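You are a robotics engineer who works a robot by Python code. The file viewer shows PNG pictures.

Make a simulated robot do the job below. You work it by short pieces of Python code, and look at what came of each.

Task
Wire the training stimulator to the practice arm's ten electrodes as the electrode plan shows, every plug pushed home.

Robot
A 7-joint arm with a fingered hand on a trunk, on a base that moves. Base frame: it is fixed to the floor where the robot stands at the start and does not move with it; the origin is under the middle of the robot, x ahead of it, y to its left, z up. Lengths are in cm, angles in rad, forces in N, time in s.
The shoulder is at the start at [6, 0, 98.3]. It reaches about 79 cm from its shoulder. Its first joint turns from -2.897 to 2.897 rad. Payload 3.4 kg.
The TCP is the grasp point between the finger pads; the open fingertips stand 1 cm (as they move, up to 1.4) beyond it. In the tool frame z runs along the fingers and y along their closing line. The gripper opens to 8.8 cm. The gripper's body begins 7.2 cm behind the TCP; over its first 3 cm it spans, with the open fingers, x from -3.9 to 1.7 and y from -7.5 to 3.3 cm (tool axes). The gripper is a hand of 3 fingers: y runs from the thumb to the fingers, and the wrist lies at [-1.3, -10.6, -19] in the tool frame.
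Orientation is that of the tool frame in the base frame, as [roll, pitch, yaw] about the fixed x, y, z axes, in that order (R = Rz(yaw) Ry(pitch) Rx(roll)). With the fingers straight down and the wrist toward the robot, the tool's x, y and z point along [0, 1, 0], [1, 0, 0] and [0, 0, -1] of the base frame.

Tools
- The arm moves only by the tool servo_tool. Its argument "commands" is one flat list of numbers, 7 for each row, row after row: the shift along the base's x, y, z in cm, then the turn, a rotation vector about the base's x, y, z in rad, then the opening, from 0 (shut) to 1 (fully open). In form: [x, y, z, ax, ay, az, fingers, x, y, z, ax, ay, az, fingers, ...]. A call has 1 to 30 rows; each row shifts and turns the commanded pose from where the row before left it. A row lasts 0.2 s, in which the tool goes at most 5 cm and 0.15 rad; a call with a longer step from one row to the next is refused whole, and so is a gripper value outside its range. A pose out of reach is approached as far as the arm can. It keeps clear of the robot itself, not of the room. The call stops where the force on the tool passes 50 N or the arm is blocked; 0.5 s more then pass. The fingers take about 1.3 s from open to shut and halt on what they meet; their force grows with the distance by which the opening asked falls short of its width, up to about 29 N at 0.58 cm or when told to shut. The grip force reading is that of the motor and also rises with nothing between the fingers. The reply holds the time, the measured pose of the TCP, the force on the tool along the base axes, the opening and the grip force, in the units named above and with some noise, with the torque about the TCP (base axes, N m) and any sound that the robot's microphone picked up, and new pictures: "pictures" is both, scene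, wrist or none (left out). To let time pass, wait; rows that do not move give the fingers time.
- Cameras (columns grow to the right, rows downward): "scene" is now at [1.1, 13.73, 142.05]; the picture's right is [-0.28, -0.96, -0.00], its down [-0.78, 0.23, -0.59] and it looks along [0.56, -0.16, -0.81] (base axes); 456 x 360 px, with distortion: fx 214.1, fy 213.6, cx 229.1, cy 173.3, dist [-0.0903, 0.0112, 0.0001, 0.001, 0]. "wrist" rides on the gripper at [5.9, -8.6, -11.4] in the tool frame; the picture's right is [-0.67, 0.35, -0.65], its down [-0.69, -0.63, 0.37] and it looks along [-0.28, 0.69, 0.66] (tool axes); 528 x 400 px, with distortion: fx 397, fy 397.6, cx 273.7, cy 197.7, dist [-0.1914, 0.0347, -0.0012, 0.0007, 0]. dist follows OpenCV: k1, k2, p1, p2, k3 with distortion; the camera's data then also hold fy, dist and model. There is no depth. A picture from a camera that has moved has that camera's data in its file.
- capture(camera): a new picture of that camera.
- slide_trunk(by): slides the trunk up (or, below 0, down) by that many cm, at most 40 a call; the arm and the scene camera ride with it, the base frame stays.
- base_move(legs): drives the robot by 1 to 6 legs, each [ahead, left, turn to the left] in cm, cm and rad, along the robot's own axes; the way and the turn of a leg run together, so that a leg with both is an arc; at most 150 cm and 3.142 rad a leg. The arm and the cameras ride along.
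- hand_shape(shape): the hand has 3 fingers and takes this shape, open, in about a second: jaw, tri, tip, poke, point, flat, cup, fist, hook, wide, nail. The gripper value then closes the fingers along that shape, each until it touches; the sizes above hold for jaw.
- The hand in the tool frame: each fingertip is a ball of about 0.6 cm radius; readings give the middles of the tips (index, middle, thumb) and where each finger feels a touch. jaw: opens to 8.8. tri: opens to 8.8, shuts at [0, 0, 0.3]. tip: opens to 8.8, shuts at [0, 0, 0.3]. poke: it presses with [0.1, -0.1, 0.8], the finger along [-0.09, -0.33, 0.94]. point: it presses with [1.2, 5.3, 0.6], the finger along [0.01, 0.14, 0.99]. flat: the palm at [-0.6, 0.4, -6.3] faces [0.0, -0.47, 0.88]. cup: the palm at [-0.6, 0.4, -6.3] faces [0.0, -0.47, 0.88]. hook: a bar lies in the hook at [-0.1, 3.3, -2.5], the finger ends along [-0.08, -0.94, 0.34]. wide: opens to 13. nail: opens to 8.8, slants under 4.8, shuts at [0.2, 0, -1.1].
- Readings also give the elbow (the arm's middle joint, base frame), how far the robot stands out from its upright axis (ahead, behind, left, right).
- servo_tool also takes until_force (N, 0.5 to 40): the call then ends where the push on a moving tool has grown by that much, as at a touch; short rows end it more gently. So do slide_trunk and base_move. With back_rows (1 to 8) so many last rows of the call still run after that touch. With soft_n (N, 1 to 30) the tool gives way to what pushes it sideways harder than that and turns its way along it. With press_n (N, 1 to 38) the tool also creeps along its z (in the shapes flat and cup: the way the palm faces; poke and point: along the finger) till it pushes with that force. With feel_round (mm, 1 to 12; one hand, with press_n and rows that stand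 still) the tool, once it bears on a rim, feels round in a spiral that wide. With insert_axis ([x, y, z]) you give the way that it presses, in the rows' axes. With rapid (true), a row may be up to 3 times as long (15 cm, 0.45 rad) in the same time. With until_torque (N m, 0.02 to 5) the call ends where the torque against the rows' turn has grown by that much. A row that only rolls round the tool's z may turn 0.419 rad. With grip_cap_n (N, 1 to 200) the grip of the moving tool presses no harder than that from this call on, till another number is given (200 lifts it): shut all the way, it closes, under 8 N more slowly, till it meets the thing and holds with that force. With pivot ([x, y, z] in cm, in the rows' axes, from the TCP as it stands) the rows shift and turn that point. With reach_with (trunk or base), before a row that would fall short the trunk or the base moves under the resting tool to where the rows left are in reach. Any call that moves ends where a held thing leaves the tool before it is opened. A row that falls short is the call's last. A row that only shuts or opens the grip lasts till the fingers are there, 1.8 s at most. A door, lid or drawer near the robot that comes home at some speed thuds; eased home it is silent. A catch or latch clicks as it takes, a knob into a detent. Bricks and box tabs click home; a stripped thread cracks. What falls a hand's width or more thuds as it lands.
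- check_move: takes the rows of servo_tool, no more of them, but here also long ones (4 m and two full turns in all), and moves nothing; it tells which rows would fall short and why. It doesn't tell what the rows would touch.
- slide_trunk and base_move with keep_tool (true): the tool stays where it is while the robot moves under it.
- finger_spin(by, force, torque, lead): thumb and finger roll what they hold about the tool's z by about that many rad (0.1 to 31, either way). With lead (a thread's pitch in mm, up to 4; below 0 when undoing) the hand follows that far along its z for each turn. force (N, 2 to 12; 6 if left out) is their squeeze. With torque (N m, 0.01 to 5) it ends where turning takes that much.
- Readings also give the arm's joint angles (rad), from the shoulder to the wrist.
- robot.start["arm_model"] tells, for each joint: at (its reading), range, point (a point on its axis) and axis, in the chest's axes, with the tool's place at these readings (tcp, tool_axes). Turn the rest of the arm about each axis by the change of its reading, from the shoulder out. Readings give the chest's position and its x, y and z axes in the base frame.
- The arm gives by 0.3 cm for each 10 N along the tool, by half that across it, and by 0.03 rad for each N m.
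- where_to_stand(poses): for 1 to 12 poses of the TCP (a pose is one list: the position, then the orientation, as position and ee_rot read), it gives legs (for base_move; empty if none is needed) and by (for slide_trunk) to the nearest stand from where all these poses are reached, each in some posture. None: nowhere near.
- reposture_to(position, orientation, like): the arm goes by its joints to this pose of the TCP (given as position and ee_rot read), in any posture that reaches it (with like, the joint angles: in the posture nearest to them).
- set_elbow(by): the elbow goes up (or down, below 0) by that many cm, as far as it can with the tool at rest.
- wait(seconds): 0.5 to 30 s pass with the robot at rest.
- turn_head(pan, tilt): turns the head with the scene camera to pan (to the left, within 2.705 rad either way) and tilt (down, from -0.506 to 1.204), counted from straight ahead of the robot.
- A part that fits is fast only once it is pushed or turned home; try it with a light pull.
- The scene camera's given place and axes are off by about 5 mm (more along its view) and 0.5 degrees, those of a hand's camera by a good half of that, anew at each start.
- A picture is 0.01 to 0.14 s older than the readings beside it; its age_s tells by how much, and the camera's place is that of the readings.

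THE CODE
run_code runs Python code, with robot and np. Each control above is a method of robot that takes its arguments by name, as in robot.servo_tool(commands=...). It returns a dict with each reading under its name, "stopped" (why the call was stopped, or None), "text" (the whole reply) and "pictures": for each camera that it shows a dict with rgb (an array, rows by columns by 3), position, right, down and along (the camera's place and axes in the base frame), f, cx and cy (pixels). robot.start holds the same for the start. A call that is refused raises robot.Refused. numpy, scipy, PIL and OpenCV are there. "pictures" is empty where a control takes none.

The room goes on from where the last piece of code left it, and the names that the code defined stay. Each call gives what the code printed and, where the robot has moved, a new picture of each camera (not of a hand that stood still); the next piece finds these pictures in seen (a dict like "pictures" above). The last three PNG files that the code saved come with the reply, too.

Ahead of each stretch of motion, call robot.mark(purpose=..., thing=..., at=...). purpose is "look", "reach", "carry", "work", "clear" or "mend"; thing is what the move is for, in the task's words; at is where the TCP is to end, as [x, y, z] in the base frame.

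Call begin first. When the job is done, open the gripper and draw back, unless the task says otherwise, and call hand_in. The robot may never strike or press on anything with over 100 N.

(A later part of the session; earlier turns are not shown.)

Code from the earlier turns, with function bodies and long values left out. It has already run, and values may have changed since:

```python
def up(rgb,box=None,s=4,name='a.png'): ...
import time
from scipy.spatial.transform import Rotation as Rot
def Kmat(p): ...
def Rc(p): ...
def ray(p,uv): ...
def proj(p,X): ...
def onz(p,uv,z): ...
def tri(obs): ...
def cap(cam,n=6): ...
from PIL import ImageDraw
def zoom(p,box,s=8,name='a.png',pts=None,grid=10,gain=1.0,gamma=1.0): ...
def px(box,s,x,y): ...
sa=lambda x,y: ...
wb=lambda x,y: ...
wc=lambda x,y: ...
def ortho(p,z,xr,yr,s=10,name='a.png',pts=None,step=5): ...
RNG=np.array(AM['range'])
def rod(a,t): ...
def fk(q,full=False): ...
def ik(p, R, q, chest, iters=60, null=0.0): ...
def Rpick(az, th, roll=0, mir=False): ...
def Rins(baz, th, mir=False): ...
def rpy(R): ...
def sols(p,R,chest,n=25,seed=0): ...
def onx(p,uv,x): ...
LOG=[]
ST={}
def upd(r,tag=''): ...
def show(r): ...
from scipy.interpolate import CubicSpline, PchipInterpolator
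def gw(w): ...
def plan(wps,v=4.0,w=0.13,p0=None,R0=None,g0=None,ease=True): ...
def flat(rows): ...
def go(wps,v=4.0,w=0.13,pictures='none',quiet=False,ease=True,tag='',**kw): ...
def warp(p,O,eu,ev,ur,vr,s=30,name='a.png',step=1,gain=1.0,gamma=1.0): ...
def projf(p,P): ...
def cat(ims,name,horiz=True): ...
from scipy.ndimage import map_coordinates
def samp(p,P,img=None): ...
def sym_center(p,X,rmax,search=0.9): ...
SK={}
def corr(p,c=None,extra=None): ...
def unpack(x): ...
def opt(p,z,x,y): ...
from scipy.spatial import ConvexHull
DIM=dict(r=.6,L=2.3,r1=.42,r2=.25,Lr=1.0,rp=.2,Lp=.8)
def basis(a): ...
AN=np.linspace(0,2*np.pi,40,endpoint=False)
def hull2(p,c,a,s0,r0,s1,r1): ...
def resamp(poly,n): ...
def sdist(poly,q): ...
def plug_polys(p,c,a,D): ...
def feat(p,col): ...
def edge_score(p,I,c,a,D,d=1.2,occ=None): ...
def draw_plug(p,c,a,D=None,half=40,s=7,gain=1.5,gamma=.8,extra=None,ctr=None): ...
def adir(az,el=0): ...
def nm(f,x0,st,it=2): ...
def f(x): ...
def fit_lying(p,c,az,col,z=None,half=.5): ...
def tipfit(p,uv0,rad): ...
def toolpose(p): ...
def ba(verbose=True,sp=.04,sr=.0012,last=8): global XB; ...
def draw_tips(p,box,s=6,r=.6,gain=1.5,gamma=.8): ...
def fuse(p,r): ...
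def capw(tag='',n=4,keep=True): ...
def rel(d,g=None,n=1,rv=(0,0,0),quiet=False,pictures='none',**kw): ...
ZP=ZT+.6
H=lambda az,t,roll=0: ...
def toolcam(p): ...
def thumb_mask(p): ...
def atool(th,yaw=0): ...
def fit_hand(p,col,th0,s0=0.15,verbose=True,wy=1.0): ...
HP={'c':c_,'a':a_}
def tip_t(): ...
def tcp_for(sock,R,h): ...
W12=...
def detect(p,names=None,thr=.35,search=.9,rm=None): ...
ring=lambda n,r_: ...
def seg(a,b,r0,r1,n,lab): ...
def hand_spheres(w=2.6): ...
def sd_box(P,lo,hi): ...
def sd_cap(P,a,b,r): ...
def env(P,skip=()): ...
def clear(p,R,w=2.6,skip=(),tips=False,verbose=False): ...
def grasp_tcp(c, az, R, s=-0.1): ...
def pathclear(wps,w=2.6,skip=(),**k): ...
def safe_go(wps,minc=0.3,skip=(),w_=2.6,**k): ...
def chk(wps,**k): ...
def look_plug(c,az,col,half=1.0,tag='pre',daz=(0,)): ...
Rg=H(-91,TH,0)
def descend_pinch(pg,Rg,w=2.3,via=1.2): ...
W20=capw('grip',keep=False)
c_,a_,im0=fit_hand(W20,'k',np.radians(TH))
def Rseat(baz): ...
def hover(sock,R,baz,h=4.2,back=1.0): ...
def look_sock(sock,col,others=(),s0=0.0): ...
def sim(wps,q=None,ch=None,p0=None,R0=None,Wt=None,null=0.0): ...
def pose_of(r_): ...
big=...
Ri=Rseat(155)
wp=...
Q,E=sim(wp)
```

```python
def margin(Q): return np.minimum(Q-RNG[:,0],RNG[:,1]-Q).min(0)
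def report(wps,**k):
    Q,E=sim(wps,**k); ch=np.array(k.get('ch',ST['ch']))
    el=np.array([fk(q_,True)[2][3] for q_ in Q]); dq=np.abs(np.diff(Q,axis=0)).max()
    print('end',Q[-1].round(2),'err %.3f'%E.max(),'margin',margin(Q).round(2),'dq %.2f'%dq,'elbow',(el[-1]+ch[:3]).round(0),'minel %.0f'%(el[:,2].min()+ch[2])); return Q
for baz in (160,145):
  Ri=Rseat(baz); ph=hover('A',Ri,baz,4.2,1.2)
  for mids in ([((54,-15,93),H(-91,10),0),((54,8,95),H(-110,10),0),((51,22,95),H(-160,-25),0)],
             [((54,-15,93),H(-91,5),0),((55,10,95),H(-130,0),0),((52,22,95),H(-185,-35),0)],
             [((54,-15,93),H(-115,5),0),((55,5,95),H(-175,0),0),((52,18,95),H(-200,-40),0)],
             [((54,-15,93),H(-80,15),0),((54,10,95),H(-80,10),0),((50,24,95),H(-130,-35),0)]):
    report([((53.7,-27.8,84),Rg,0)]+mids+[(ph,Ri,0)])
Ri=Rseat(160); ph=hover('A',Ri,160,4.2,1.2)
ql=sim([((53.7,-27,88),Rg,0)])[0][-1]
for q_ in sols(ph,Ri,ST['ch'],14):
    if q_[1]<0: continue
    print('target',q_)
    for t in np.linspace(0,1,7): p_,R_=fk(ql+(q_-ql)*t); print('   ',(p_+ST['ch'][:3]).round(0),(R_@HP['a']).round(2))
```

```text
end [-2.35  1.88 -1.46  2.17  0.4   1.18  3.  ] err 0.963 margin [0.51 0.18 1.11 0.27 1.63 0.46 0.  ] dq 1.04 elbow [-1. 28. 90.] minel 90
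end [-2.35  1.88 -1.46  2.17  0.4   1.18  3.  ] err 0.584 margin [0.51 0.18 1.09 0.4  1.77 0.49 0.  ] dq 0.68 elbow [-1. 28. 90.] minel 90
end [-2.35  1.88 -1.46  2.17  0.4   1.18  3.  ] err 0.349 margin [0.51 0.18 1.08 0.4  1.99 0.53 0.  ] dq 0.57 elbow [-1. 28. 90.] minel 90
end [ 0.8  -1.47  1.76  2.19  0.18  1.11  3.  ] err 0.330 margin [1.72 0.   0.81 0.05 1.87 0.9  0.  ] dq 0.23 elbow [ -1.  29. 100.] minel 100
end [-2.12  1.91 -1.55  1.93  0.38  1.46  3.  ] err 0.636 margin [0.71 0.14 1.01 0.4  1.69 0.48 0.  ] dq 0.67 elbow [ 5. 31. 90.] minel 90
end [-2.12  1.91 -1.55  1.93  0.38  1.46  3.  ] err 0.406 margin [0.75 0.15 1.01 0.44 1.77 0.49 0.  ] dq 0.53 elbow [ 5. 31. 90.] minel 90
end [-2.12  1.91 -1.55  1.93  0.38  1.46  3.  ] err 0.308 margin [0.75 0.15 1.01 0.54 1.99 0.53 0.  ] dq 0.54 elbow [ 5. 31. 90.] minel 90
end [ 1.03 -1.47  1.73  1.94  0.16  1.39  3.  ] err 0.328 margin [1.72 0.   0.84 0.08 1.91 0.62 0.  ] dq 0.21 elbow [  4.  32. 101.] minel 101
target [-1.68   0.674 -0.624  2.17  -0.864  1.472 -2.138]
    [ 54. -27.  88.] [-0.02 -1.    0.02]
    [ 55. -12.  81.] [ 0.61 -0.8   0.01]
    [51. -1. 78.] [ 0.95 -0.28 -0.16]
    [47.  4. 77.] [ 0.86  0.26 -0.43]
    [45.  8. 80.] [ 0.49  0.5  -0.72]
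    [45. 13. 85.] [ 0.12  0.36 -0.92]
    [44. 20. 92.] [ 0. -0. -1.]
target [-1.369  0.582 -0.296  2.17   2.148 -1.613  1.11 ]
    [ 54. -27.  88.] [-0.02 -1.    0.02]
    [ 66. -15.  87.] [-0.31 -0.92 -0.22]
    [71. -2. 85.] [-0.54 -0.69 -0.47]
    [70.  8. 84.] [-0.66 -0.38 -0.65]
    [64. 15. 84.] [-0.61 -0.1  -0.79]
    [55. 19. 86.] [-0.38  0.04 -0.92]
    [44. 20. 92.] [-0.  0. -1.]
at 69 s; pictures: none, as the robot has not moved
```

```python
def jpath(qa,qb,P,n=10,ch=None,g=None):
    """orientation from the joint blend qa->qb, position along polyline P (pchip)"""
    ch=ST['ch'] if ch is None else np.array(ch,float); P=np.array(P,float); s=np.r_[0,np.cumsum(np.linalg.norm(np.diff(P,axis=0),axis=1))]; f=PchipInterpolator(s/s[-1],P)
    return [(f(t),rod([0,0,1],ch[3])@fk(qa+(qb-qa)*t)[1],g) for t in np.linspace(0,1,n+1)[1:]]
for baz in (160,145,130):
    Ri=Rseat(baz); ph=hover('A',Ri,baz,4.2,1.2)
    qb,e=ik(ph,Ri,[-1.5,.7,-.5,2.1,-.86,1.47,-2.14],ST['ch'],60,.2); print(qb,e)
    p1=np.array([53.7,-27.5,86]); ql=sim([(p1,Rg,0)])[0][-1]
    wp=[(p1,Rg,0)]+jpath(ql,qb,[p1,(52,-14,94),(49,4,96),(46,17,95),ph],g=0); wp[-1]=(ph,Ri,0)
    report(wp); print(pathclear(wp)); chk(wp+[(tcp_for('A',Ri,-1),Ri,0)])
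```

```text
[-1.59   0.638 -0.529  2.17  -0.907  1.516 -2.102] 6.799911570688877e-05
end [-0.5   0.67  0.62  2.17 -1.27  2.01 -1.84] err 0.007 margin [1.72 1.29 1.84 0.4  1.6  0.   1.07] dq 0.07 elbow [ 30.  18. 117.] minel 115
[(0.9, 1, 'box', 'idx'), (1.8, 2, 'box', 'idx'), (3.5, 3, 'box', 'idx')]
37 every row is in reach
[-1.519  0.779 -0.574  1.929 -0.702  1.649 -2.231] 2.861594872804714e-07
end [-0.7   0.71  0.35  1.93 -1.04  2.01 -1.92] err 0.020 margin [1.72 1.29 1.89 0.64 1.82 0.   1.05] dq 0.08 elbow [ 29.  21. 116.] minel 115
[(0.9, 1, 'box', 'idx'), (1.8, 2, 'box', 'idx'), (3.6, 3, 'box', 'idx')]
36 every row is in reach
[-1.423  0.924 -0.627  1.686 -0.525  1.814 -2.334] 6.128227985989887e-07
end [-0.93  0.8  -0.01  1.69 -0.79  2.01 -2.05] err 0.049 margin [1.72 1.26 1.95 0.88 2.07 0.   0.94] dq 0.10 elbow [ 27.  25. 114.] minel 114
[(0.9, 1, 'box', 'idx'), (1.8, 2, 'box', 'idx'), (3.5, 3, 'box', 'idx')]
34 every row is in reach
at 69 s; pictures: scene, wrist
```

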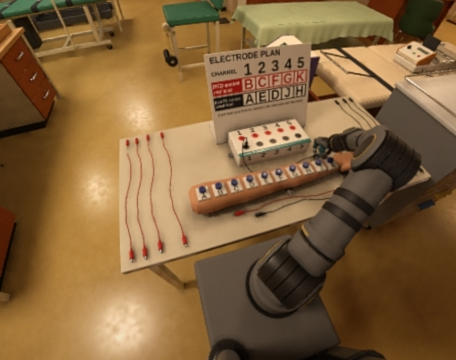

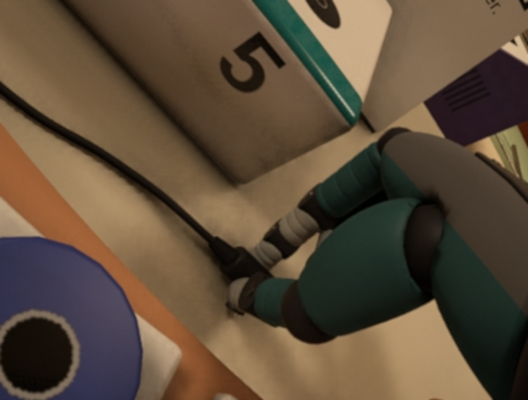

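```python
def simq(wps,q,ch,p0,R0):
    rows,pp,rr=plan(wps,v=4,w=.13,p0=p0,R0=R0,ease=False); Q=[];E=[]; Ms=rr.as_matrix()
    for i in range(1,len(pp)):
        q,e=ik(pp[i],Ms[i],q,ch,4); Q.append(q);E.append(e)
    return np.array(Q),np.array(E),pp,Ms
def search(make,x0,sg,n=250,seed=0,q=None,ch=None,p0=None,R0=None,extra=None,minc=2.0,wm=30):
    q=ST['q'] if q is None else q; ch=ST['ch'] if ch is None else np.array(ch,float); p0=ST['p'] if p0 is None else p0; R0=ST['R'] if R0 is None else R0
    def cost(x):
        wps=make(x); Q,E,pp,Ms=simq(wps,q,ch,p0,R0); m=np.minimum(Q-RNG[:,0],RNG[:,1]-Q)
        dq=np.abs(np.diff(np.r_[[q],Q],axis=0))
        c=len(Q)+200*max(0,E.max()-.003)+wm*np.maximum(0,.35-m[-1]).sum()+30*np.maximum(0,.12-m[2:].min(0)).sum()+40*max(0,dq.max()-.25)+.5*dq.sum()+15*max(0,.1-Q[-1][1])
        cl=min([clear(pp[i],Ms[i]) for i in range(3,len(pp)-2,2)] or [9]); c+=6*max(0,minc-cl)
        if extra: c+=extra(pp,Ms,Q)
        return c
    rs=np.random.RandomState(seed); x=np.array(x0,float); b=cost(x); sg=np.array(sg,float)
    for i in range(n):
        y=x+rs.randn(len(x))*sg*(rs.rand(len(x))<.5)*(1-.75*i/n); c=cost(y)
        if c<b: x,b=y,c
    print('cost %.1f'%b,x.round(0)); return make(x)
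t0=time.time()
Ri=Rseat(160); ph=hover('A',Ri,160,4.2,1.2); p1=np.array([53.7,-27.5,85])
mk=lambda x:[(p1,Rg,0),(x[0:3],H(*x[3:6]),0),(x[6:9],H(*x[9:12]),0),(ph,Ri,0)]
ex=lambda pp,Ms,Q: 2*np.maximum(0,np.linalg.norm(pp-SK['b1']-[0,0,4],axis=1)-33).max()+2*np.maximum(0,49-pp[pp[:,1]<12,0]).max()+2*np.maximum(0,93-pp[np.abs(pp[:,1])<8,2]).max()
wp=search(mk,[52,-8,96,-20,-5,0,48,14,96,70,-40,20],[2,4,2,20,15,15]*2,300,extra=ex); print(time.time()-t0)
report(wp); print(pathclear(wp)); c=chk(wp+[(tcp_for('A',Ri,-1),Ri,0)])
```

```text
cost 46.4 [ 62.   3.  94. -18. -14. -31.  55.  29.  86.  56. -31. -59.]
25.149057388305664
end [-0.77  0.59  0.33  2.17 -1.18  1.87 -1.9 ] err 0.000 margin [1.72 1.06 2.22 0.4  1.69 0.12 1.1 ] dq 0.09 elbow [ 26.  21. 118.] minel 110
[(0.9, 1, 'box', 'idx'), (1.7, 2, 'box', 'idx'), (2.9, 3, 'box', 'idx')]
37 every row is in reach
at 69 s; pictures: scene, wrist
```

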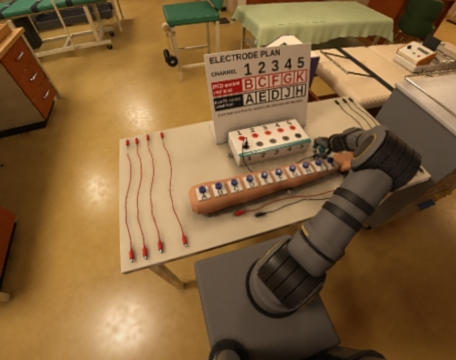

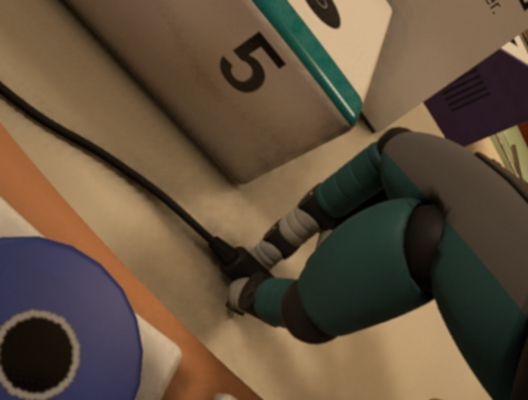

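```python
BAZ=162; Ri=Rseat(BAZ); ph=hover('A',Ri,BAZ,4.2,1.0)
qb,e=ik(ph,Ri,[-1.5,.7,-.5,2.1,-.86,1.47,-2.14],ST['ch'],60,.2)
p1=np.array([53.7,-27.5,85]); ql=sim([(p1,Rg,0)])[0][-1]
wp=[(p1,Rg,0)]+jpath(ql,qb,[p1,(53,-14,94),(52,3,96),(49,17,95),ph],g=0); wp[-1]=(ph,Ri,0)
report(wp+[(tcp_for('A',Ri,0),Ri,0)])
r=safe_go(wp,minc=.3,w=.145)
W21=look_sock('A','k',['B','C'])
```

```text
end [-0.49  0.82  0.57  2.14 -1.36  1.99 -1.75] err 0.001 margin [1.72 1.24 1.89 0.37 1.5  0.   1.02] dq 0.07 elbow [ 32.  19. 114.] minel 114
36 every row is in reach
clearance [(0.8, 1, 'box', 'idx'), (1.7, 2, 'box', 'idx'), (2.9, 3, 'box', 'idx')]
t 76.9 stop None p [43.8, 20.03, 91.9] rot [-3.076, -1.517, -0.382] F [0.0, -1.0, -0.4] T [0.03, -0.01, 0.0] w 0.35 gf 28.6 q [-0.771, 0.571, 0.326, 2.199, -1.199, 1.841, -1.899]
    {'touch': [[0.07, 0.62, 0.32], None, [0.02, -0.7, 0.23]], "joints allow a turn about the tool's z of": [1.571, -0.873]}
   rows 32 err [-0.089  0.117  0.089] [ 0.004  0.    -0.002]
in hand: s 0.03 n 0.19 y 0.01 th -4.0 yaw -2.5 score 51.5 c [-0.026 -0.095  0.394] tip [-1.994 -0.18   0.256]
A [ 0.182 -0.06   0.   ]
B [ 0.899 -0.683  0.   ]
C [-1.255  0.917  0.   ]
axis [-0.103  0.083 -0.991]
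at 77 s; pictures: scene, wrist, a.png
```

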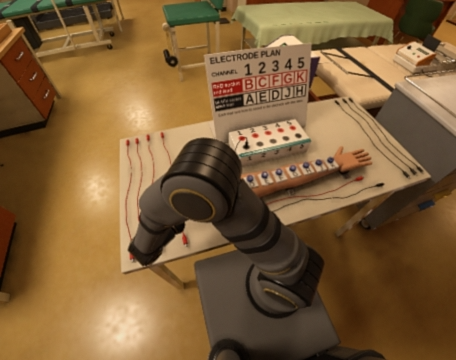

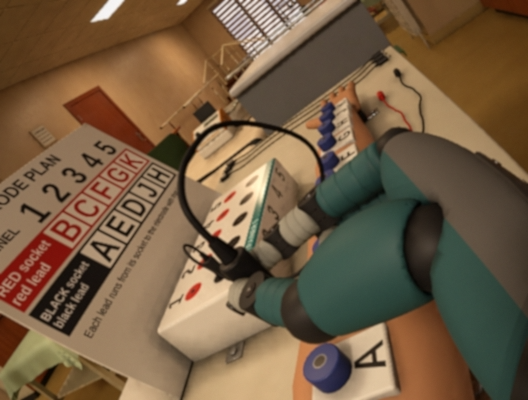

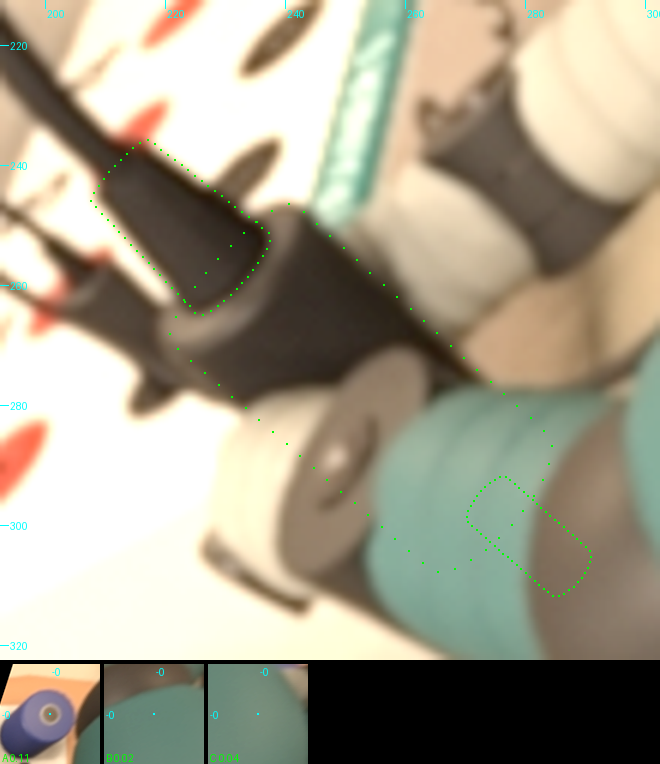

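```python
W21['obs']={'A':W21['obs']['A']}
DIM.update(r=.6,L=2.35,r1=.37,r2=.23,Lr=1.0,fil=.08)
def hullN(p,c,a,prof):
    a,u,v=basis(a); ring=np.outer(np.cos(AN),u)+np.outer(np.sin(AN),v)
    uv=projf(p,np.concatenate([c+a*s+ring*r_ for s,r_ in prof])); return uv[ConvexHull(uv).vertices]
def plug_polys(p,c,a,D):
    h=D['L']/2; f=D.get('fil',0); r_=D['r']
    return hullN(p,c,a,[(-h,r_-f),(-h+f,r_),(h-f,r_),(h,r_-f)]),hullN(p,c,a,[(-h,D['r1']),(-h-D['Lr'],D['r2'])]),hullN(p,c,a,[(h,D['rp']),(h+D['Lp']-.15,D['rp']),(h+D['Lp'],.08)])
def inner_score(p,G,c,a,D,d=1.0,occ=None):
    # near arc of the rear face and of the relief's foot
    a,u,v=basis(a); h=D['L']/2; w=p['position']-c; w=w-a*(w@a); w/=np.linalg.norm(w); t=np.cross(a,w); sc=0
    for r_,s,sg,span in((D['r']-.015,-h+.05,1,1.2),(D['r1'],-h,-1,1.2)):
        an=np.linspace(-span,span,25); P=c+a*s+r_*(np.outer(np.cos(an),w)+np.outer(np.sin(an),t)); q=projf(p,P)
        tg=np.gradient(q,axis=0); ds=np.linalg.norm(tg,axis=1); n=np.c_[tg[:,1],-tg[:,0]]/ds[:,None]
        ctr=projf(p,c+a*(s-.3))[0]; n*=np.sign(((q-ctr)*n).sum(1).mean())
        g=sg*(map_coordinates(G,[q[:,1]-d*n[:,1],q[:,0]-d*n[:,0]],order=1)-map_coordinates(G,[q[:,1]+d*n[:,1],q[:,0]+d*n[:,0]],order=1))
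        sc+=(np.tanh(g/.5)*ds).sum()
    return sc
def draw_plug(p,c,a,D=None,half=40,s=7,gain=1.5,gamma=.8,extra=None,ctr=None):
    D=D or DIM; uv=projf(p,c)[0] if ctr is None else ctr; box=[int(uv[0]-half),int(uv[1]-half),int(uv[0]+half),int(uv[1]+half)]
    im=zoom(p,box,s,None,gain=gain,gamma=gamma,grid=20); d=ImageDraw.Draw(im); a,u,v=basis(a)
    rear=projf(p,c-a*(D['L']/2-.05)+(D['r']-.015)*(np.outer(np.cos(AN),u)+np.outer(np.sin(AN),v)))
    for q in [resamp(poly,60)[0] for poly in plug_polys(p,c,a,D)]+[rear]:
        for x,y in (q-box[:2]+.5)*s: d.rectangle([x-.5,y-.5,x+.5,y+.5],fill=(0,255,0))
    if extra is not None:
        for x,y in (projf(p,extra)-box[:2]+.5)*s: d.ellipse([x-2,y-2,x+2,y+2],fill=(255,255,0))
    return im
def logI(p): return np.log(p['rgb'].astype(np.float32).mean(2)+6)
def fit_hand(p,col,th0,s0=0.0,verbose=True,yaw0=0.,syaw=.035,sth=.25,inner=True,draw=True):
    q=toolcam(p); I=feat(p,col); occ=thumb_mask(p); mid=(p['tips'][0]+p['tips'][2])/2; G=logI(p)
    def dec(x):
        a=atool(x[3],x[4]); n=np.array([np.sin(x[3]),0,np.cos(x[3])]); return mid+a*x[0]+n*x[1]+np.array([0,x[2],0]),a
    def f(x):
        c,a=dec(x); return -edge_score(q,I,c,a,DIM,occ=occ)-(inner_score(q,G,c,a,DIM) if inner else 0)+.5*((x[2]/.04)**2+((x[4]-yaw0)/syaw)**2+((x[3]-th0)/sth)**2)+.5*((x[1]-.17)/.3)**2
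    best=min((f([s,n,0,t,yaw0]),s,n,t) for s in s0+np.arange(-.45,.46,.15) for n in np.arange(-.15,.46,.15) for t in th0+np.arange(-.3,.31,.15))
    x,fv=nm(f,[best[1],best[2],0,best[3],yaw0],[.06,.06,.03,.06,.03]); c,a=dec(x)
    if verbose: print('in hand: s %.2f n %.2f y %.2f th %.1f yaw %.1f score %.1f'%(x[0],x[1],x[2],np.degrees(x[3]),np.degrees(x[4]),-fv),'c',c,'tip',c+a*(DIM['L']/2+DIM['Lp']))
    im=draw_plug(q,c,a,half=48,s=7,ctr=np.array([248,266]),gain=1.7,gamma=.7) if draw else None
    return c,a,im
ims=[]
for W_,th in((W12,27),(W21,4)):
    for sy in (.035,.2): c_,a_,im=fit_hand(W_,'k',np.radians(th),syaw=sy)
    ims.append(im)
cat(ims,'a.png')
c_,a_,im=fit_hand(W20,'k',np.radians(4),inner=False)
```

```text
in hand: s -0.06 n 0.22 y 0.01 th 27.6 yaw 0.7 score 111.6 c [ 0.279 -0.145  0.4  ] tip [-1.471 -0.12   1.315]
in hand: s -0.06 n 0.22 y 0.01 th 27.6 yaw 0.8 score 111.7 c [ 0.28  -0.145  0.399] tip [-1.469 -0.118  1.314]
in hand: s -0.02 n 0.18 y 0.00 th 2.1 yaw 1.7 score 93.4 c [ 0.048 -0.105  0.387] tip [-1.925 -0.047  0.458]
in hand: s -0.03 n 0.18 y 0.01 th 3.0 yaw 2.4 score 93.9 c [ 0.059 -0.099  0.392] tip [-1.911 -0.015  0.495]
in hand: s -0.36 n 0.18 y 0.01 th -3.1 yaw 0.1 score 46.8 c [ 0.368 -0.101  0.404] tip [-1.604 -0.096  0.299]
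at 77 s; pictures: a.png
```

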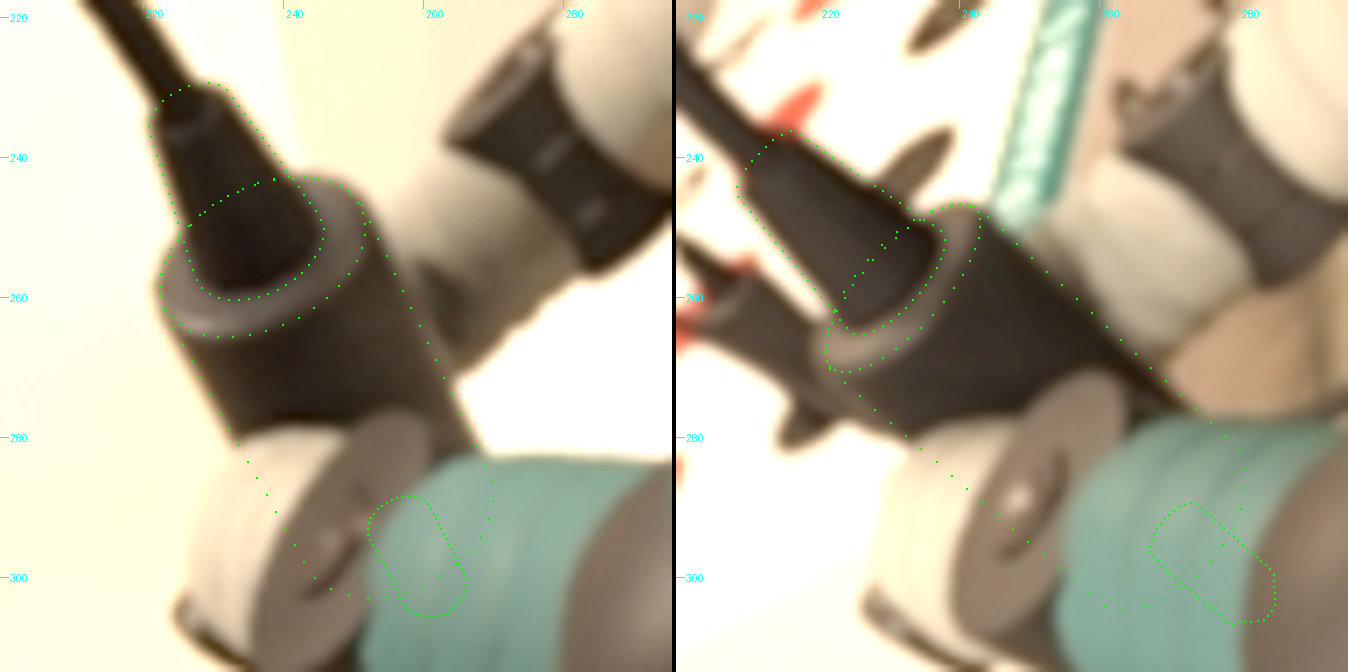

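```python
ba(sp=.06,sr=.0015,last=3)
c_,a_,im=fit_hand(W21,'k',np.radians(4),syaw=.1); HP.update(c=c_,a=a_)
def sock_seen(Wp,sock):
    return .5*(onz(corr(Wp),Wp['obs'][sock],SK[sock][2])+SK[sock]) if sock in Wp['obs'] else SK[sock]
def push_in(Wp,sock,baz,force=8,off=(0,0,0)):
    Ri=Rseat(baz); s_=sock_seen(Wp,sock)+off; p_=s_-Ri@tip_t(); HP['face']=p_.copy(); HP['s']=s_
    rows,_,_=plan([(p_+[0,0,1.3],Ri,0),(p_+[0,0,.45],Ri,0)],v=1.5,w=.05,ease=False)
    rows=np.r_[rows,[[0,0,-.15,0,0,0,0]]*3,[[0,0,-.2,0,0,0,0]]*7]
    r=upd(robot.servo_tool(commands=flat(rows),pictures='none',until_force=force),sock+' push'); show(r)
    print('TCP - face pose',ST['p']-p_); return r
def seat_state(sock,col,draw=True):
    Wp=capw(sock+'seat',5,keep=False); c_,a_,im=fit_hand(Wp,col,np.arctan2(HP['a'][2],-HP['a'][0]),yaw0=np.arcsin(HP['a'][1]),syaw=.06,s0=-.1)
    cw=Wp['tcp']+Wp['R']@c_; aw=Wp['R']@a_; print('pin - socket',cw+aw*1.975-SK[sock],'axis',aw)
    if draw: im.save('a.png')
    return Wp,c_,a_
robot.mark(purpose='work',thing='black lead plug into electrode A',at=list(tcp_for('A',Rseat(BAZ),-.8)))
r=push_in(W21,'A',BAZ,8)
Wp,c_,a_=seat_state('A','k')
```

```text
cost 6.9523802668394605 203
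XB [60.884 -0.189 82.483  0.013  5.495  4.811 45.288 19.593  0.016  5.202 85.718 85.612 85.295 85.302 85.071 84.712 84.837 84.668 84.368 83.915]
sd [0.086 0.073 0.092 0.003 0.017 0.033 0.064 0.063 0.002 0.011 0.064 0.063]
w [-0.044 -0.115 -0.178  0.     0.005  0.003] [0.067 0.067 0.08  0.002 0.002 0.002]
s [ 0.217  0.185  0.696 -0.001  0.004 -0.004]
{'K5L': array([53.525, 20.344, 76.529])} [0.071 0.09  0.088]
b1hover 2 [-0.717 -0.609] [0.078 0.017]
b1after 2 [-0.041  0.28 ] [0.036 0.106]
Ahover 1 [ 0.708 -0.463] [0. 0.]
in hand: s -0.04 n 0.12 y 0.01 th 3.0 yaw 2.3 score 93.8 c [ 0.062 -0.099  0.33 ] tip [-1.909 -0.019  0.434]
t 80.7 stop stopped in row 11: the force on the tool changed by as much as was asked; the commanded pose now lies on the row's line, as far along as the tool got p [45.06, 19.57, 87.36] rot [-2.562, -1.511, -0.887] F [-0.3, -0.5, 4.3] T [-0.01, -0.03, -0.02] w 0.38 gf 28.9 q [-0.766, 0.726, 0.281, 2.147, -1.251, 1.782, -1.782]
    {'touch': [[0.05, 0.62, 0.3], None, [0.27, -0.6, 0.14]], "joints allow a turn about the tool's z of": [1.396, -0.873], 'stopped in row 11': "the force on the tool changed by as much as was asked; the commanded pose now lies on the row's line, as far along as the tool got"}
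TCP - face pose [ 0.097 -0.039 -0.284]
in hand: s -0.70 n -0.04 y 0.01 th 26.2 yaw 4.0 score 58.5 c [ 0.908 -0.08  -0.056] tip [-0.859  0.057  0.814]
pin - socket [ 0.51  -0.331  0.723] axis [ 0.366 -0.158 -0.917]
at 81 s; pictures: scene, wrist, a.png
```

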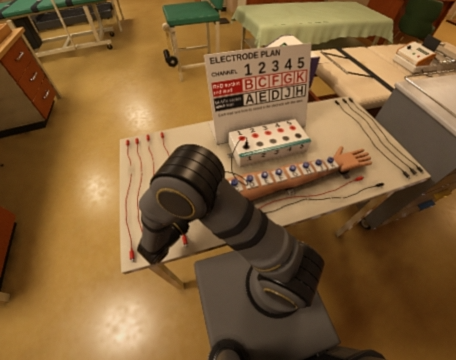

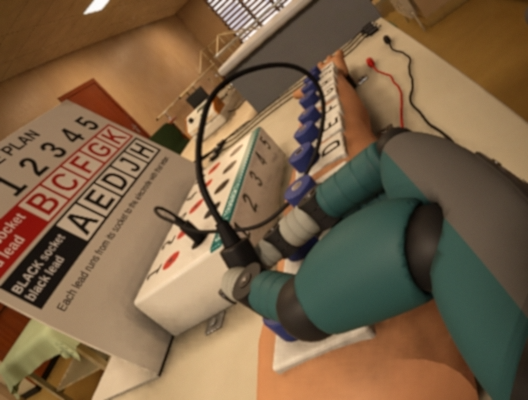

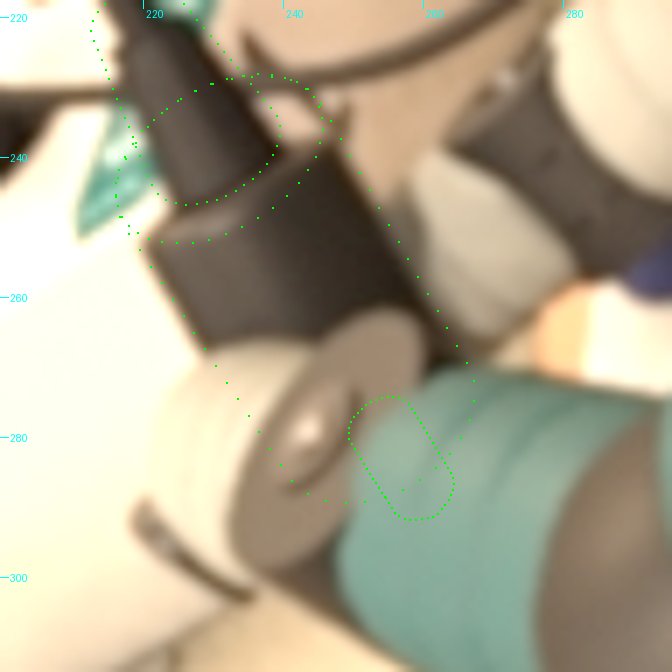

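```python
def fit_free(p,col,th0,draw=True,verbose=True):
    q=toolcam(p); I=feat(p,col); occ=thumb_mask(p); mid=(p['tips'][0]+p['tips'][2])/2; G=logI(p)
    def dec(x):
        a=atool(x[3],x[4]); n=np.array([np.sin(x[3]),0,np.cos(x[3])]); return mid+a*x[0]+n*x[1]+np.array([0,x[2],0]),a
    def f(x):
        c,a=dec(x); return -edge_score(q,I,c,a,DIM,occ=occ)-inner_score(q,G,c,a,DIM)+.5*((x[2]/.04)**2+(x[4]/.3)**2+((x[3]-th0)/.4)**2)+.5*((x[1]-.12)/.3)**2
    C=sorted((f([s,n,0,t,y]),s,n,t,y) for s in np.arange(-.6,.31,.15) for n in (0,.15,.3) for t in th0+np.arange(-.45,.46,.15) for y in np.arange(-.45,.31,.15))
    x,fv=min((nm(f,[b[1],b[2],0,b[3],b[4]],[.06,.06,.03,.06,.06],1) for b in C[:6]),key=lambda t:t[1]); c,a=dec(x)
    if verbose: print('in hand: s %.2f n %.2f y %.2f th %.1f yaw %.1f score %.1f'%(x[0],x[1],x[2],np.degrees(x[3]),np.degrees(x[4]),-fv),'c',c,'tip',c+a*(DIM['L']/2+DIM['Lp']))
    return c,a,(draw_plug(q,c,a,half=48,s=7,ctr=np.array([248,260]),gain=1.7,gamma=.7) if draw else None)
c_,a_,im=fit_free(Wp,'k',np.radians(3)); print(Wp['tips'])
cw=Wp['tcp']+Wp['R']@c_; aw=Wp['R']@a_; print('pin - socket',cw+aw*1.975-SK['A'],'axis',aw)
cat([im,zoom(corr(Wp),(220,200,390,370),4,None,gain=1.3,pts=projf(corr(Wp),np.r_[ring('A',1.1),ring('A',1.1)-[0,0,1.35],ring('D',1.1),[SK['A']]]))],'a.png')
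```

```text
in hand: s -0.07 n -0.03 y 0.00 th 3.6 yaw -17.4 score 71.3 c [ 0.358 -0.018  0.254] tip [-1.522 -0.61   0.371]
[[ 0.02  0.76  0.44]
 [-0.72 -0.21 -4.93]
 [ 0.57 -0.84  0.14]]
pin - socket [0.268 0.469 0.105] axis [ 0.113  0.312 -0.943]
at 81 s; pictures: a.png
```

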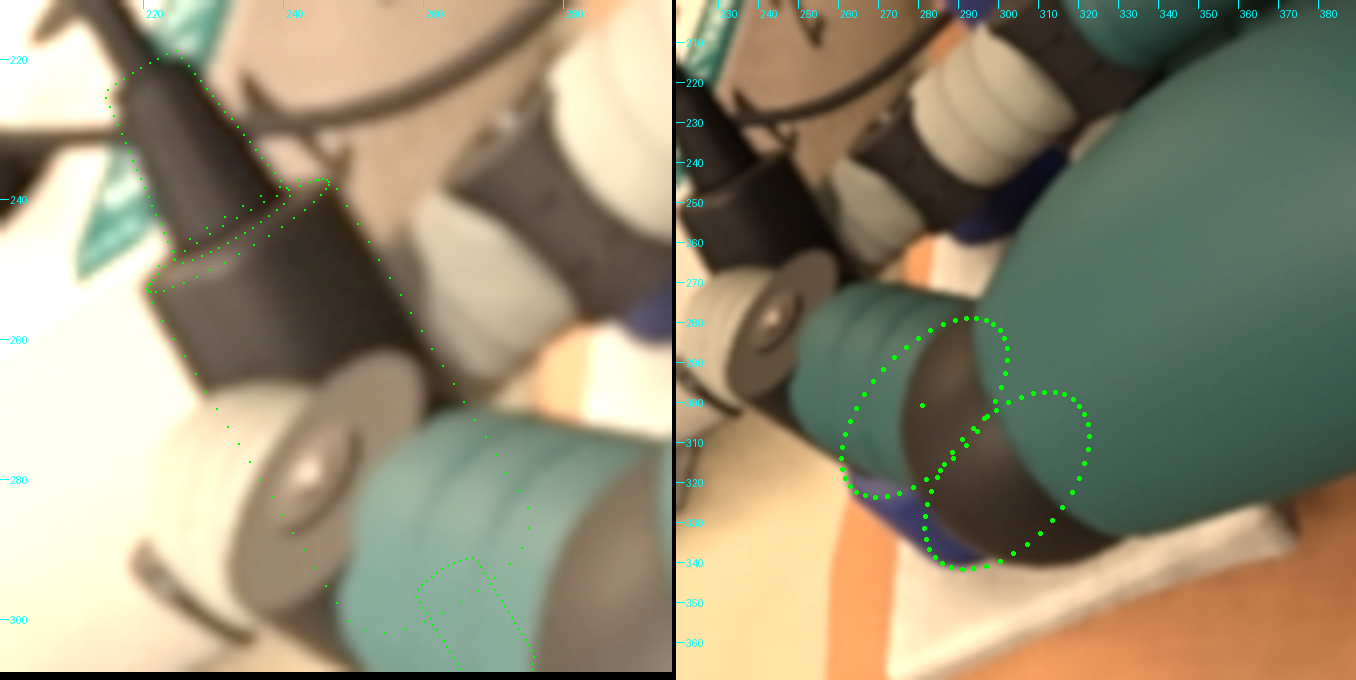

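```python
robot.mark(purpose='mend',thing='black lead plug: lift off electrode A and line up again',at=list(ST['p']+[0,0,.8]))
r=rel((0,0,.8),n=2); print(r['fingertips'])
W22=capw('Alow',8,keep=False); c_,a_,im=fit_free(W22,'k',np.radians(3))
cw=W22['tcp']+W22['R']@c_; aw=W22['R']@a_; print('pin - socket',cw+aw*1.975-SK['A'],'axis',aw)
cat([im,zoom(corr(W22),(220,140,390,380),3,None,gain=1.3,pts=projf(corr(W22),np.r_[ring('A',1.1),ring('A',1.1)-[0,0,1.35],ring('D',1.1),ring('E',1.1),[SK['A']]]))],'a.png')
```

```text
t 81.8 stop None p [45.19, 19.65, 87.98] rot [-2.569, -1.508, -0.886] F [0.4, -0.1, 0.0] T [0.01, 0.0, -0.05] w 0.41 gf 28.7 q [-0.763, 0.702, 0.284, 2.15, -1.246, 1.784, -1.803]
    {"joints allow a turn about the tool's z of": [1.396, -0.873]}
[[0.73, -2.37, -1.72], [-0.74, 0.01, -4.97], [-0.63, 1.19, -0.84]]
in hand: s -0.45 n 0.34 y -0.01 th 17.0 yaw 2.2 score 26.6 c [ 0.578 -0.615 -1.082] tip [-1.309 -0.541 -0.503]
pin - socket [-0.542  0.778  1.028] axis [ 0.228 -0.079 -0.97 ]
at 83 s; pictures: scene, wrist, a.png
```

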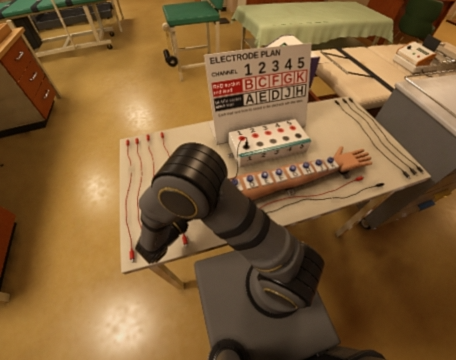

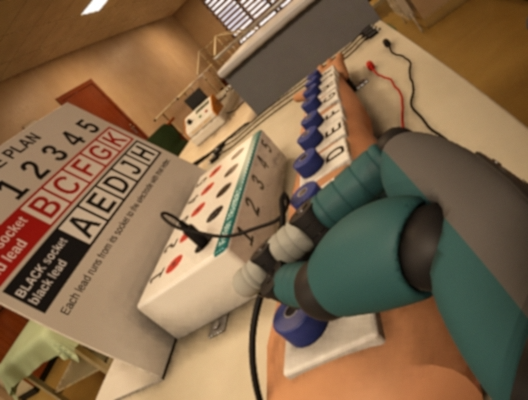

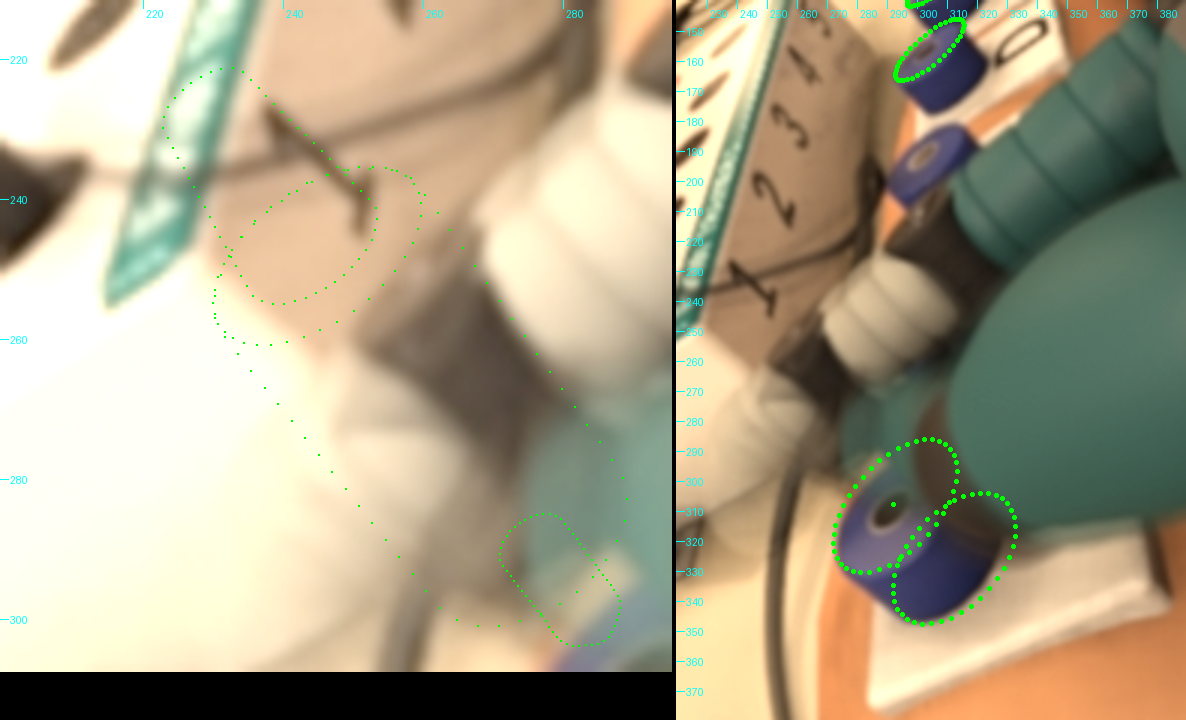

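```python
robot.mark(purpose='mend',thing='black lead plug that slipped out: find it',at=[46,22,95])
r=go([(ST['p']+[0,0,2],None,gw(2.6)),((46.5,23,95),H(135,-50),gw(2.6))])
W23=capw('find',6); S6=cap('scene',8)
zoom(W23,(0,0,528,400),2.2,'a.png',grid=50)
ortho(corr(S6),ZP,(38,75),(-10,45),22,'b.png',step=2)
```

```text
t 84.9 stop None p [46.4, 22.9, 95.05] rot [-3.14, -0.876, -0.787] F [0.8, -0.3, 0.1] T [-0.04, 0.0, 0.0] w 2.37 gf 0.1 q [-0.56, 0.536, 0.38, 1.613, -0.747, 1.937, -2.56]
    {"joints allow a turn about the tool's z of": [2.967, -0.524]}
   rows 8 err [-0.1  -0.1   0.05] [-0.002 -0.003 -0.   ]
at 85 s; pictures: scene, wrist, a.png, b.png
```

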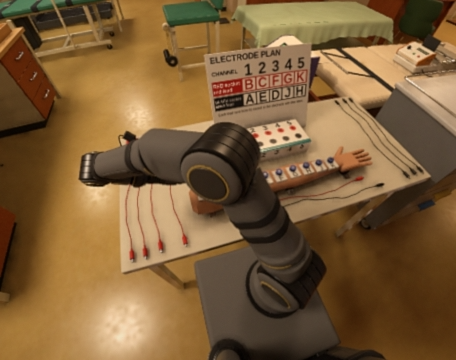

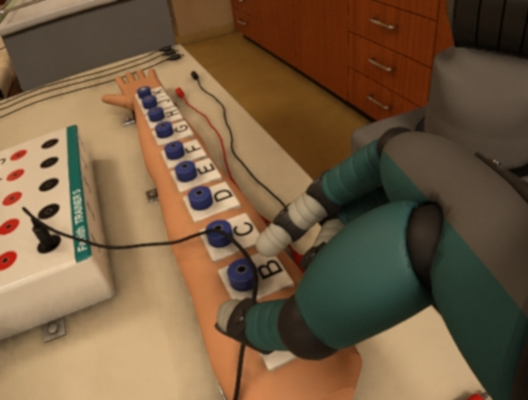

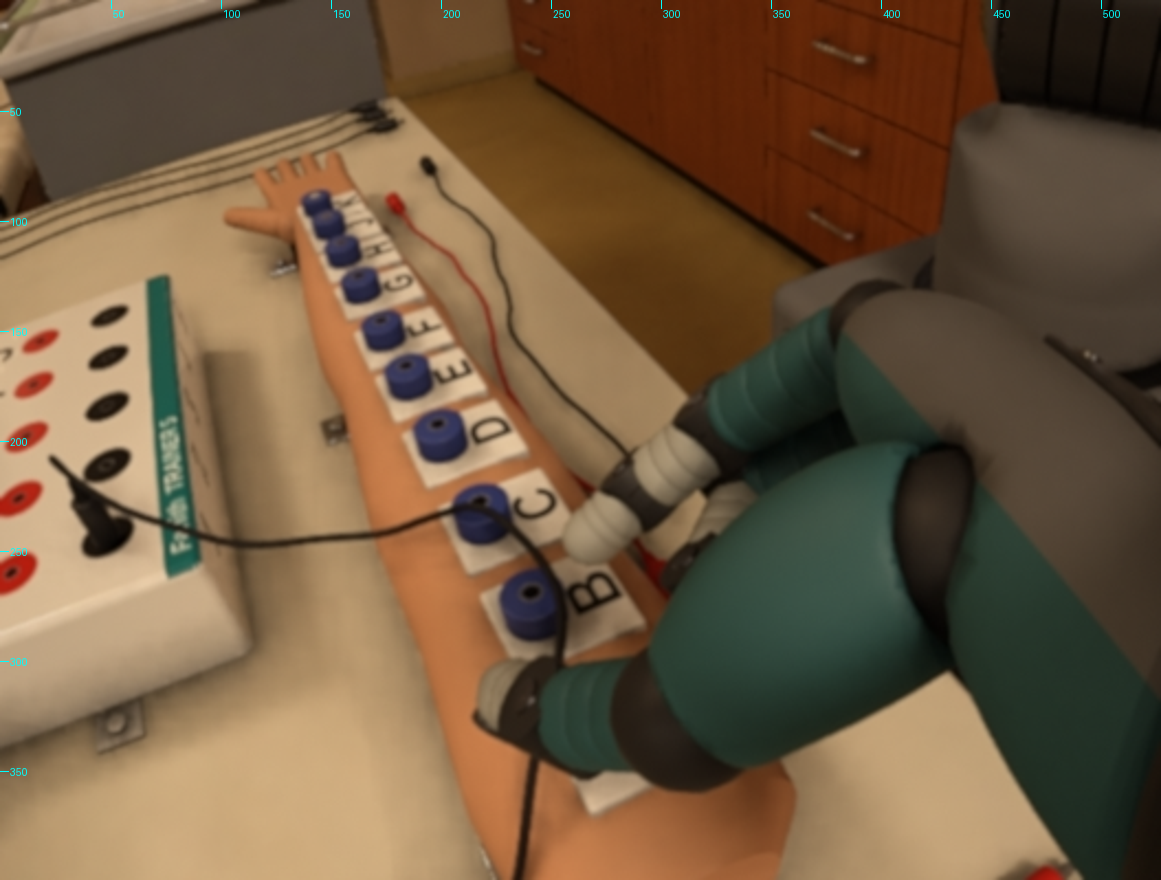

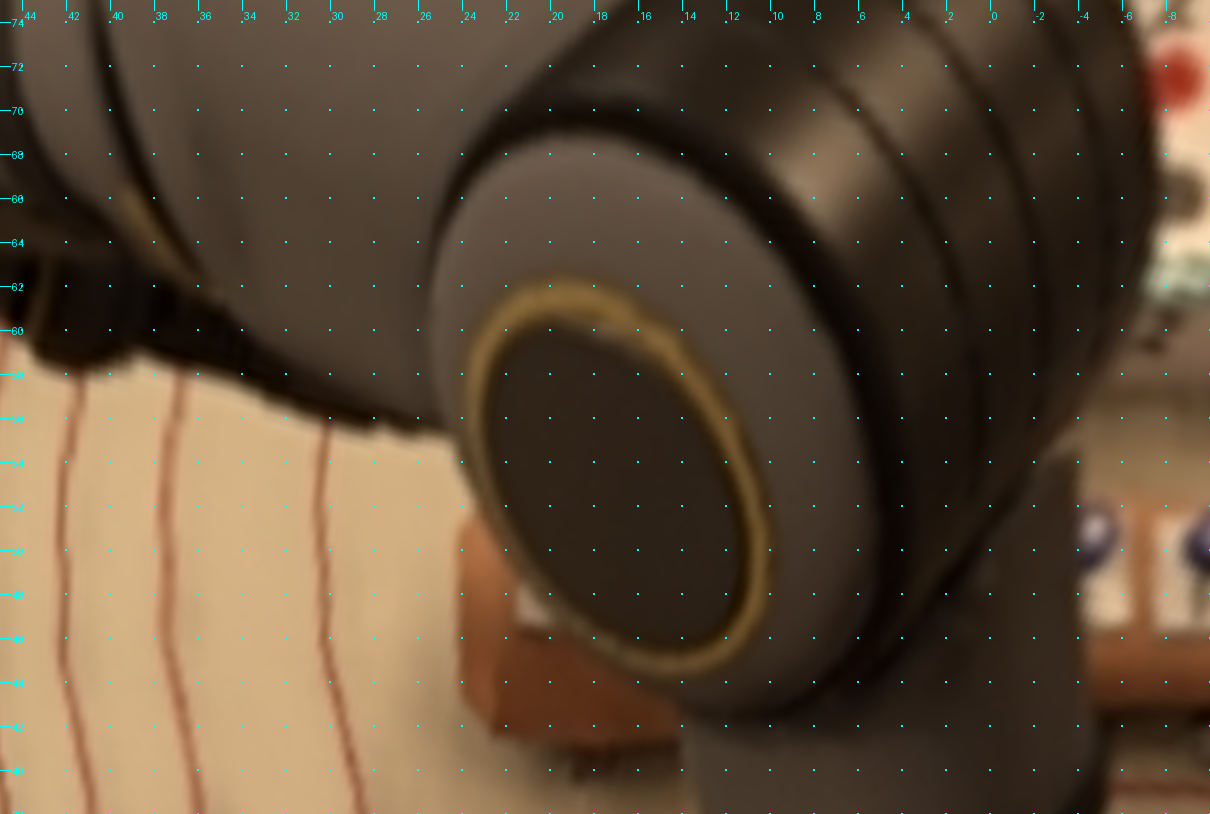

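```python
W23['obs'],im=detect(corr(W23),list('BDEFG')+['b2','b3','r2'],search=.4,thr=.2); im.save('b.png')
wp=[((55,25,90),H(85,-5),gw(2.6))]
report(wp); r=safe_go(wp)
W24=capw('find2',6); zoom(W24,(0,0,528,400),2.2,'a.png',grid=50)
```

```text
end [-0.21  1.02  0.38  0.71 -0.04  2.01 -2.52] err 0.043 margin [2.32 1.04 2.18 0.68 2.15 0.   0.41] dq 0.05 elbow [ 37.  14. 109.] minel 109
10 would fall short: row 10 (row 10: joint 6 at its end (1 is at the shoulder); short by 0.6 cm and 0.052 rad; the last pose is in reach with the trunk moved by 5.0 cm; with reach_with the robot looks for a place from which the rows are in reach)
clearance [(6.7, 5, 'pads', 'idx'), (6.8, 6, 'pads', 'idx'), (6.9, 4, 'pads', 'idx')]
Traceback (most recent call last):
  File "code53", line 4, in <module>
    report(wp); r=safe_go(wp)
                  ~~~~~~~^^^^
  File "code39", line 9, in safe_go
    if 'every row' not in c['text'] or pc[0][0]<minc: raise RuntimeError('not moved')
                                                      ^^^^^^^^^^^^^^^^^^^^^^^^^^^^^^^
RuntimeError: not moved
at 85 s; pictures: scene, wrist, b.png
```

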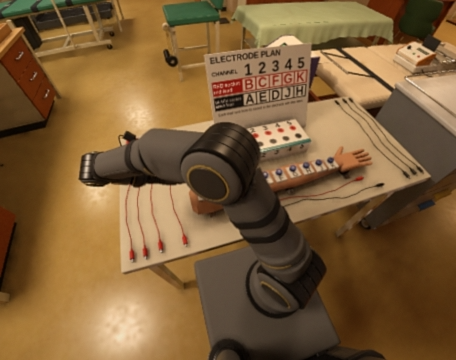

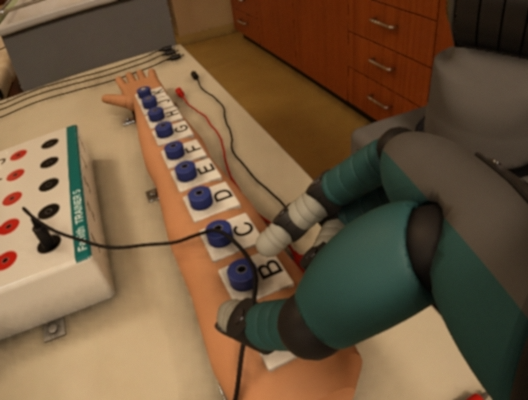

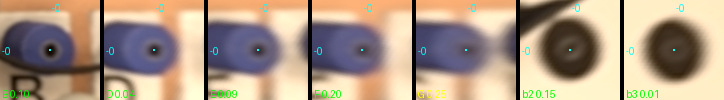

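```python
wp=[((53,24,89),H(60,5),gw(2.6))]
report(wp); r=safe_go(wp)
W24=capw('find2',6); zoom(W24,(0,0,528,400),2.2,'a.png',grid=50)
```

```text
end [ 0.03  0.7   0.37  1.29  0.28  1.59 -2.39] err 0.000 margin [2.32 1.36 2.19 1.   2.16 0.07 0.45] dq 0.05 elbow [ 33.   9. 116.] minel 116
14 every row is in reach
clearance [(5.5, 9, 'pads', 'idx'), (5.6, 8, 'pads', 'idx'), (5.6, 10, 'pads', 'idx')]
t 88.2 stop None p [52.95, 24.1, 89.14] rot [-3.14, 0.091, -2.095] F [-0.2, -0.9, -0.1] T [0.01, -0.09, 0.01] w 2.37 gf 0.1 q [0.04, 0.698, 0.389, 1.297, 0.272, 1.581, -2.386]
    {"joints allow a turn about the tool's z of": [2.094, -1.222]}
   rows 14 err [-0.05  0.1   0.14] [ 0.002 -0.003 -0.001]
at 88 s; pictures: scene, wrist, a.png
```

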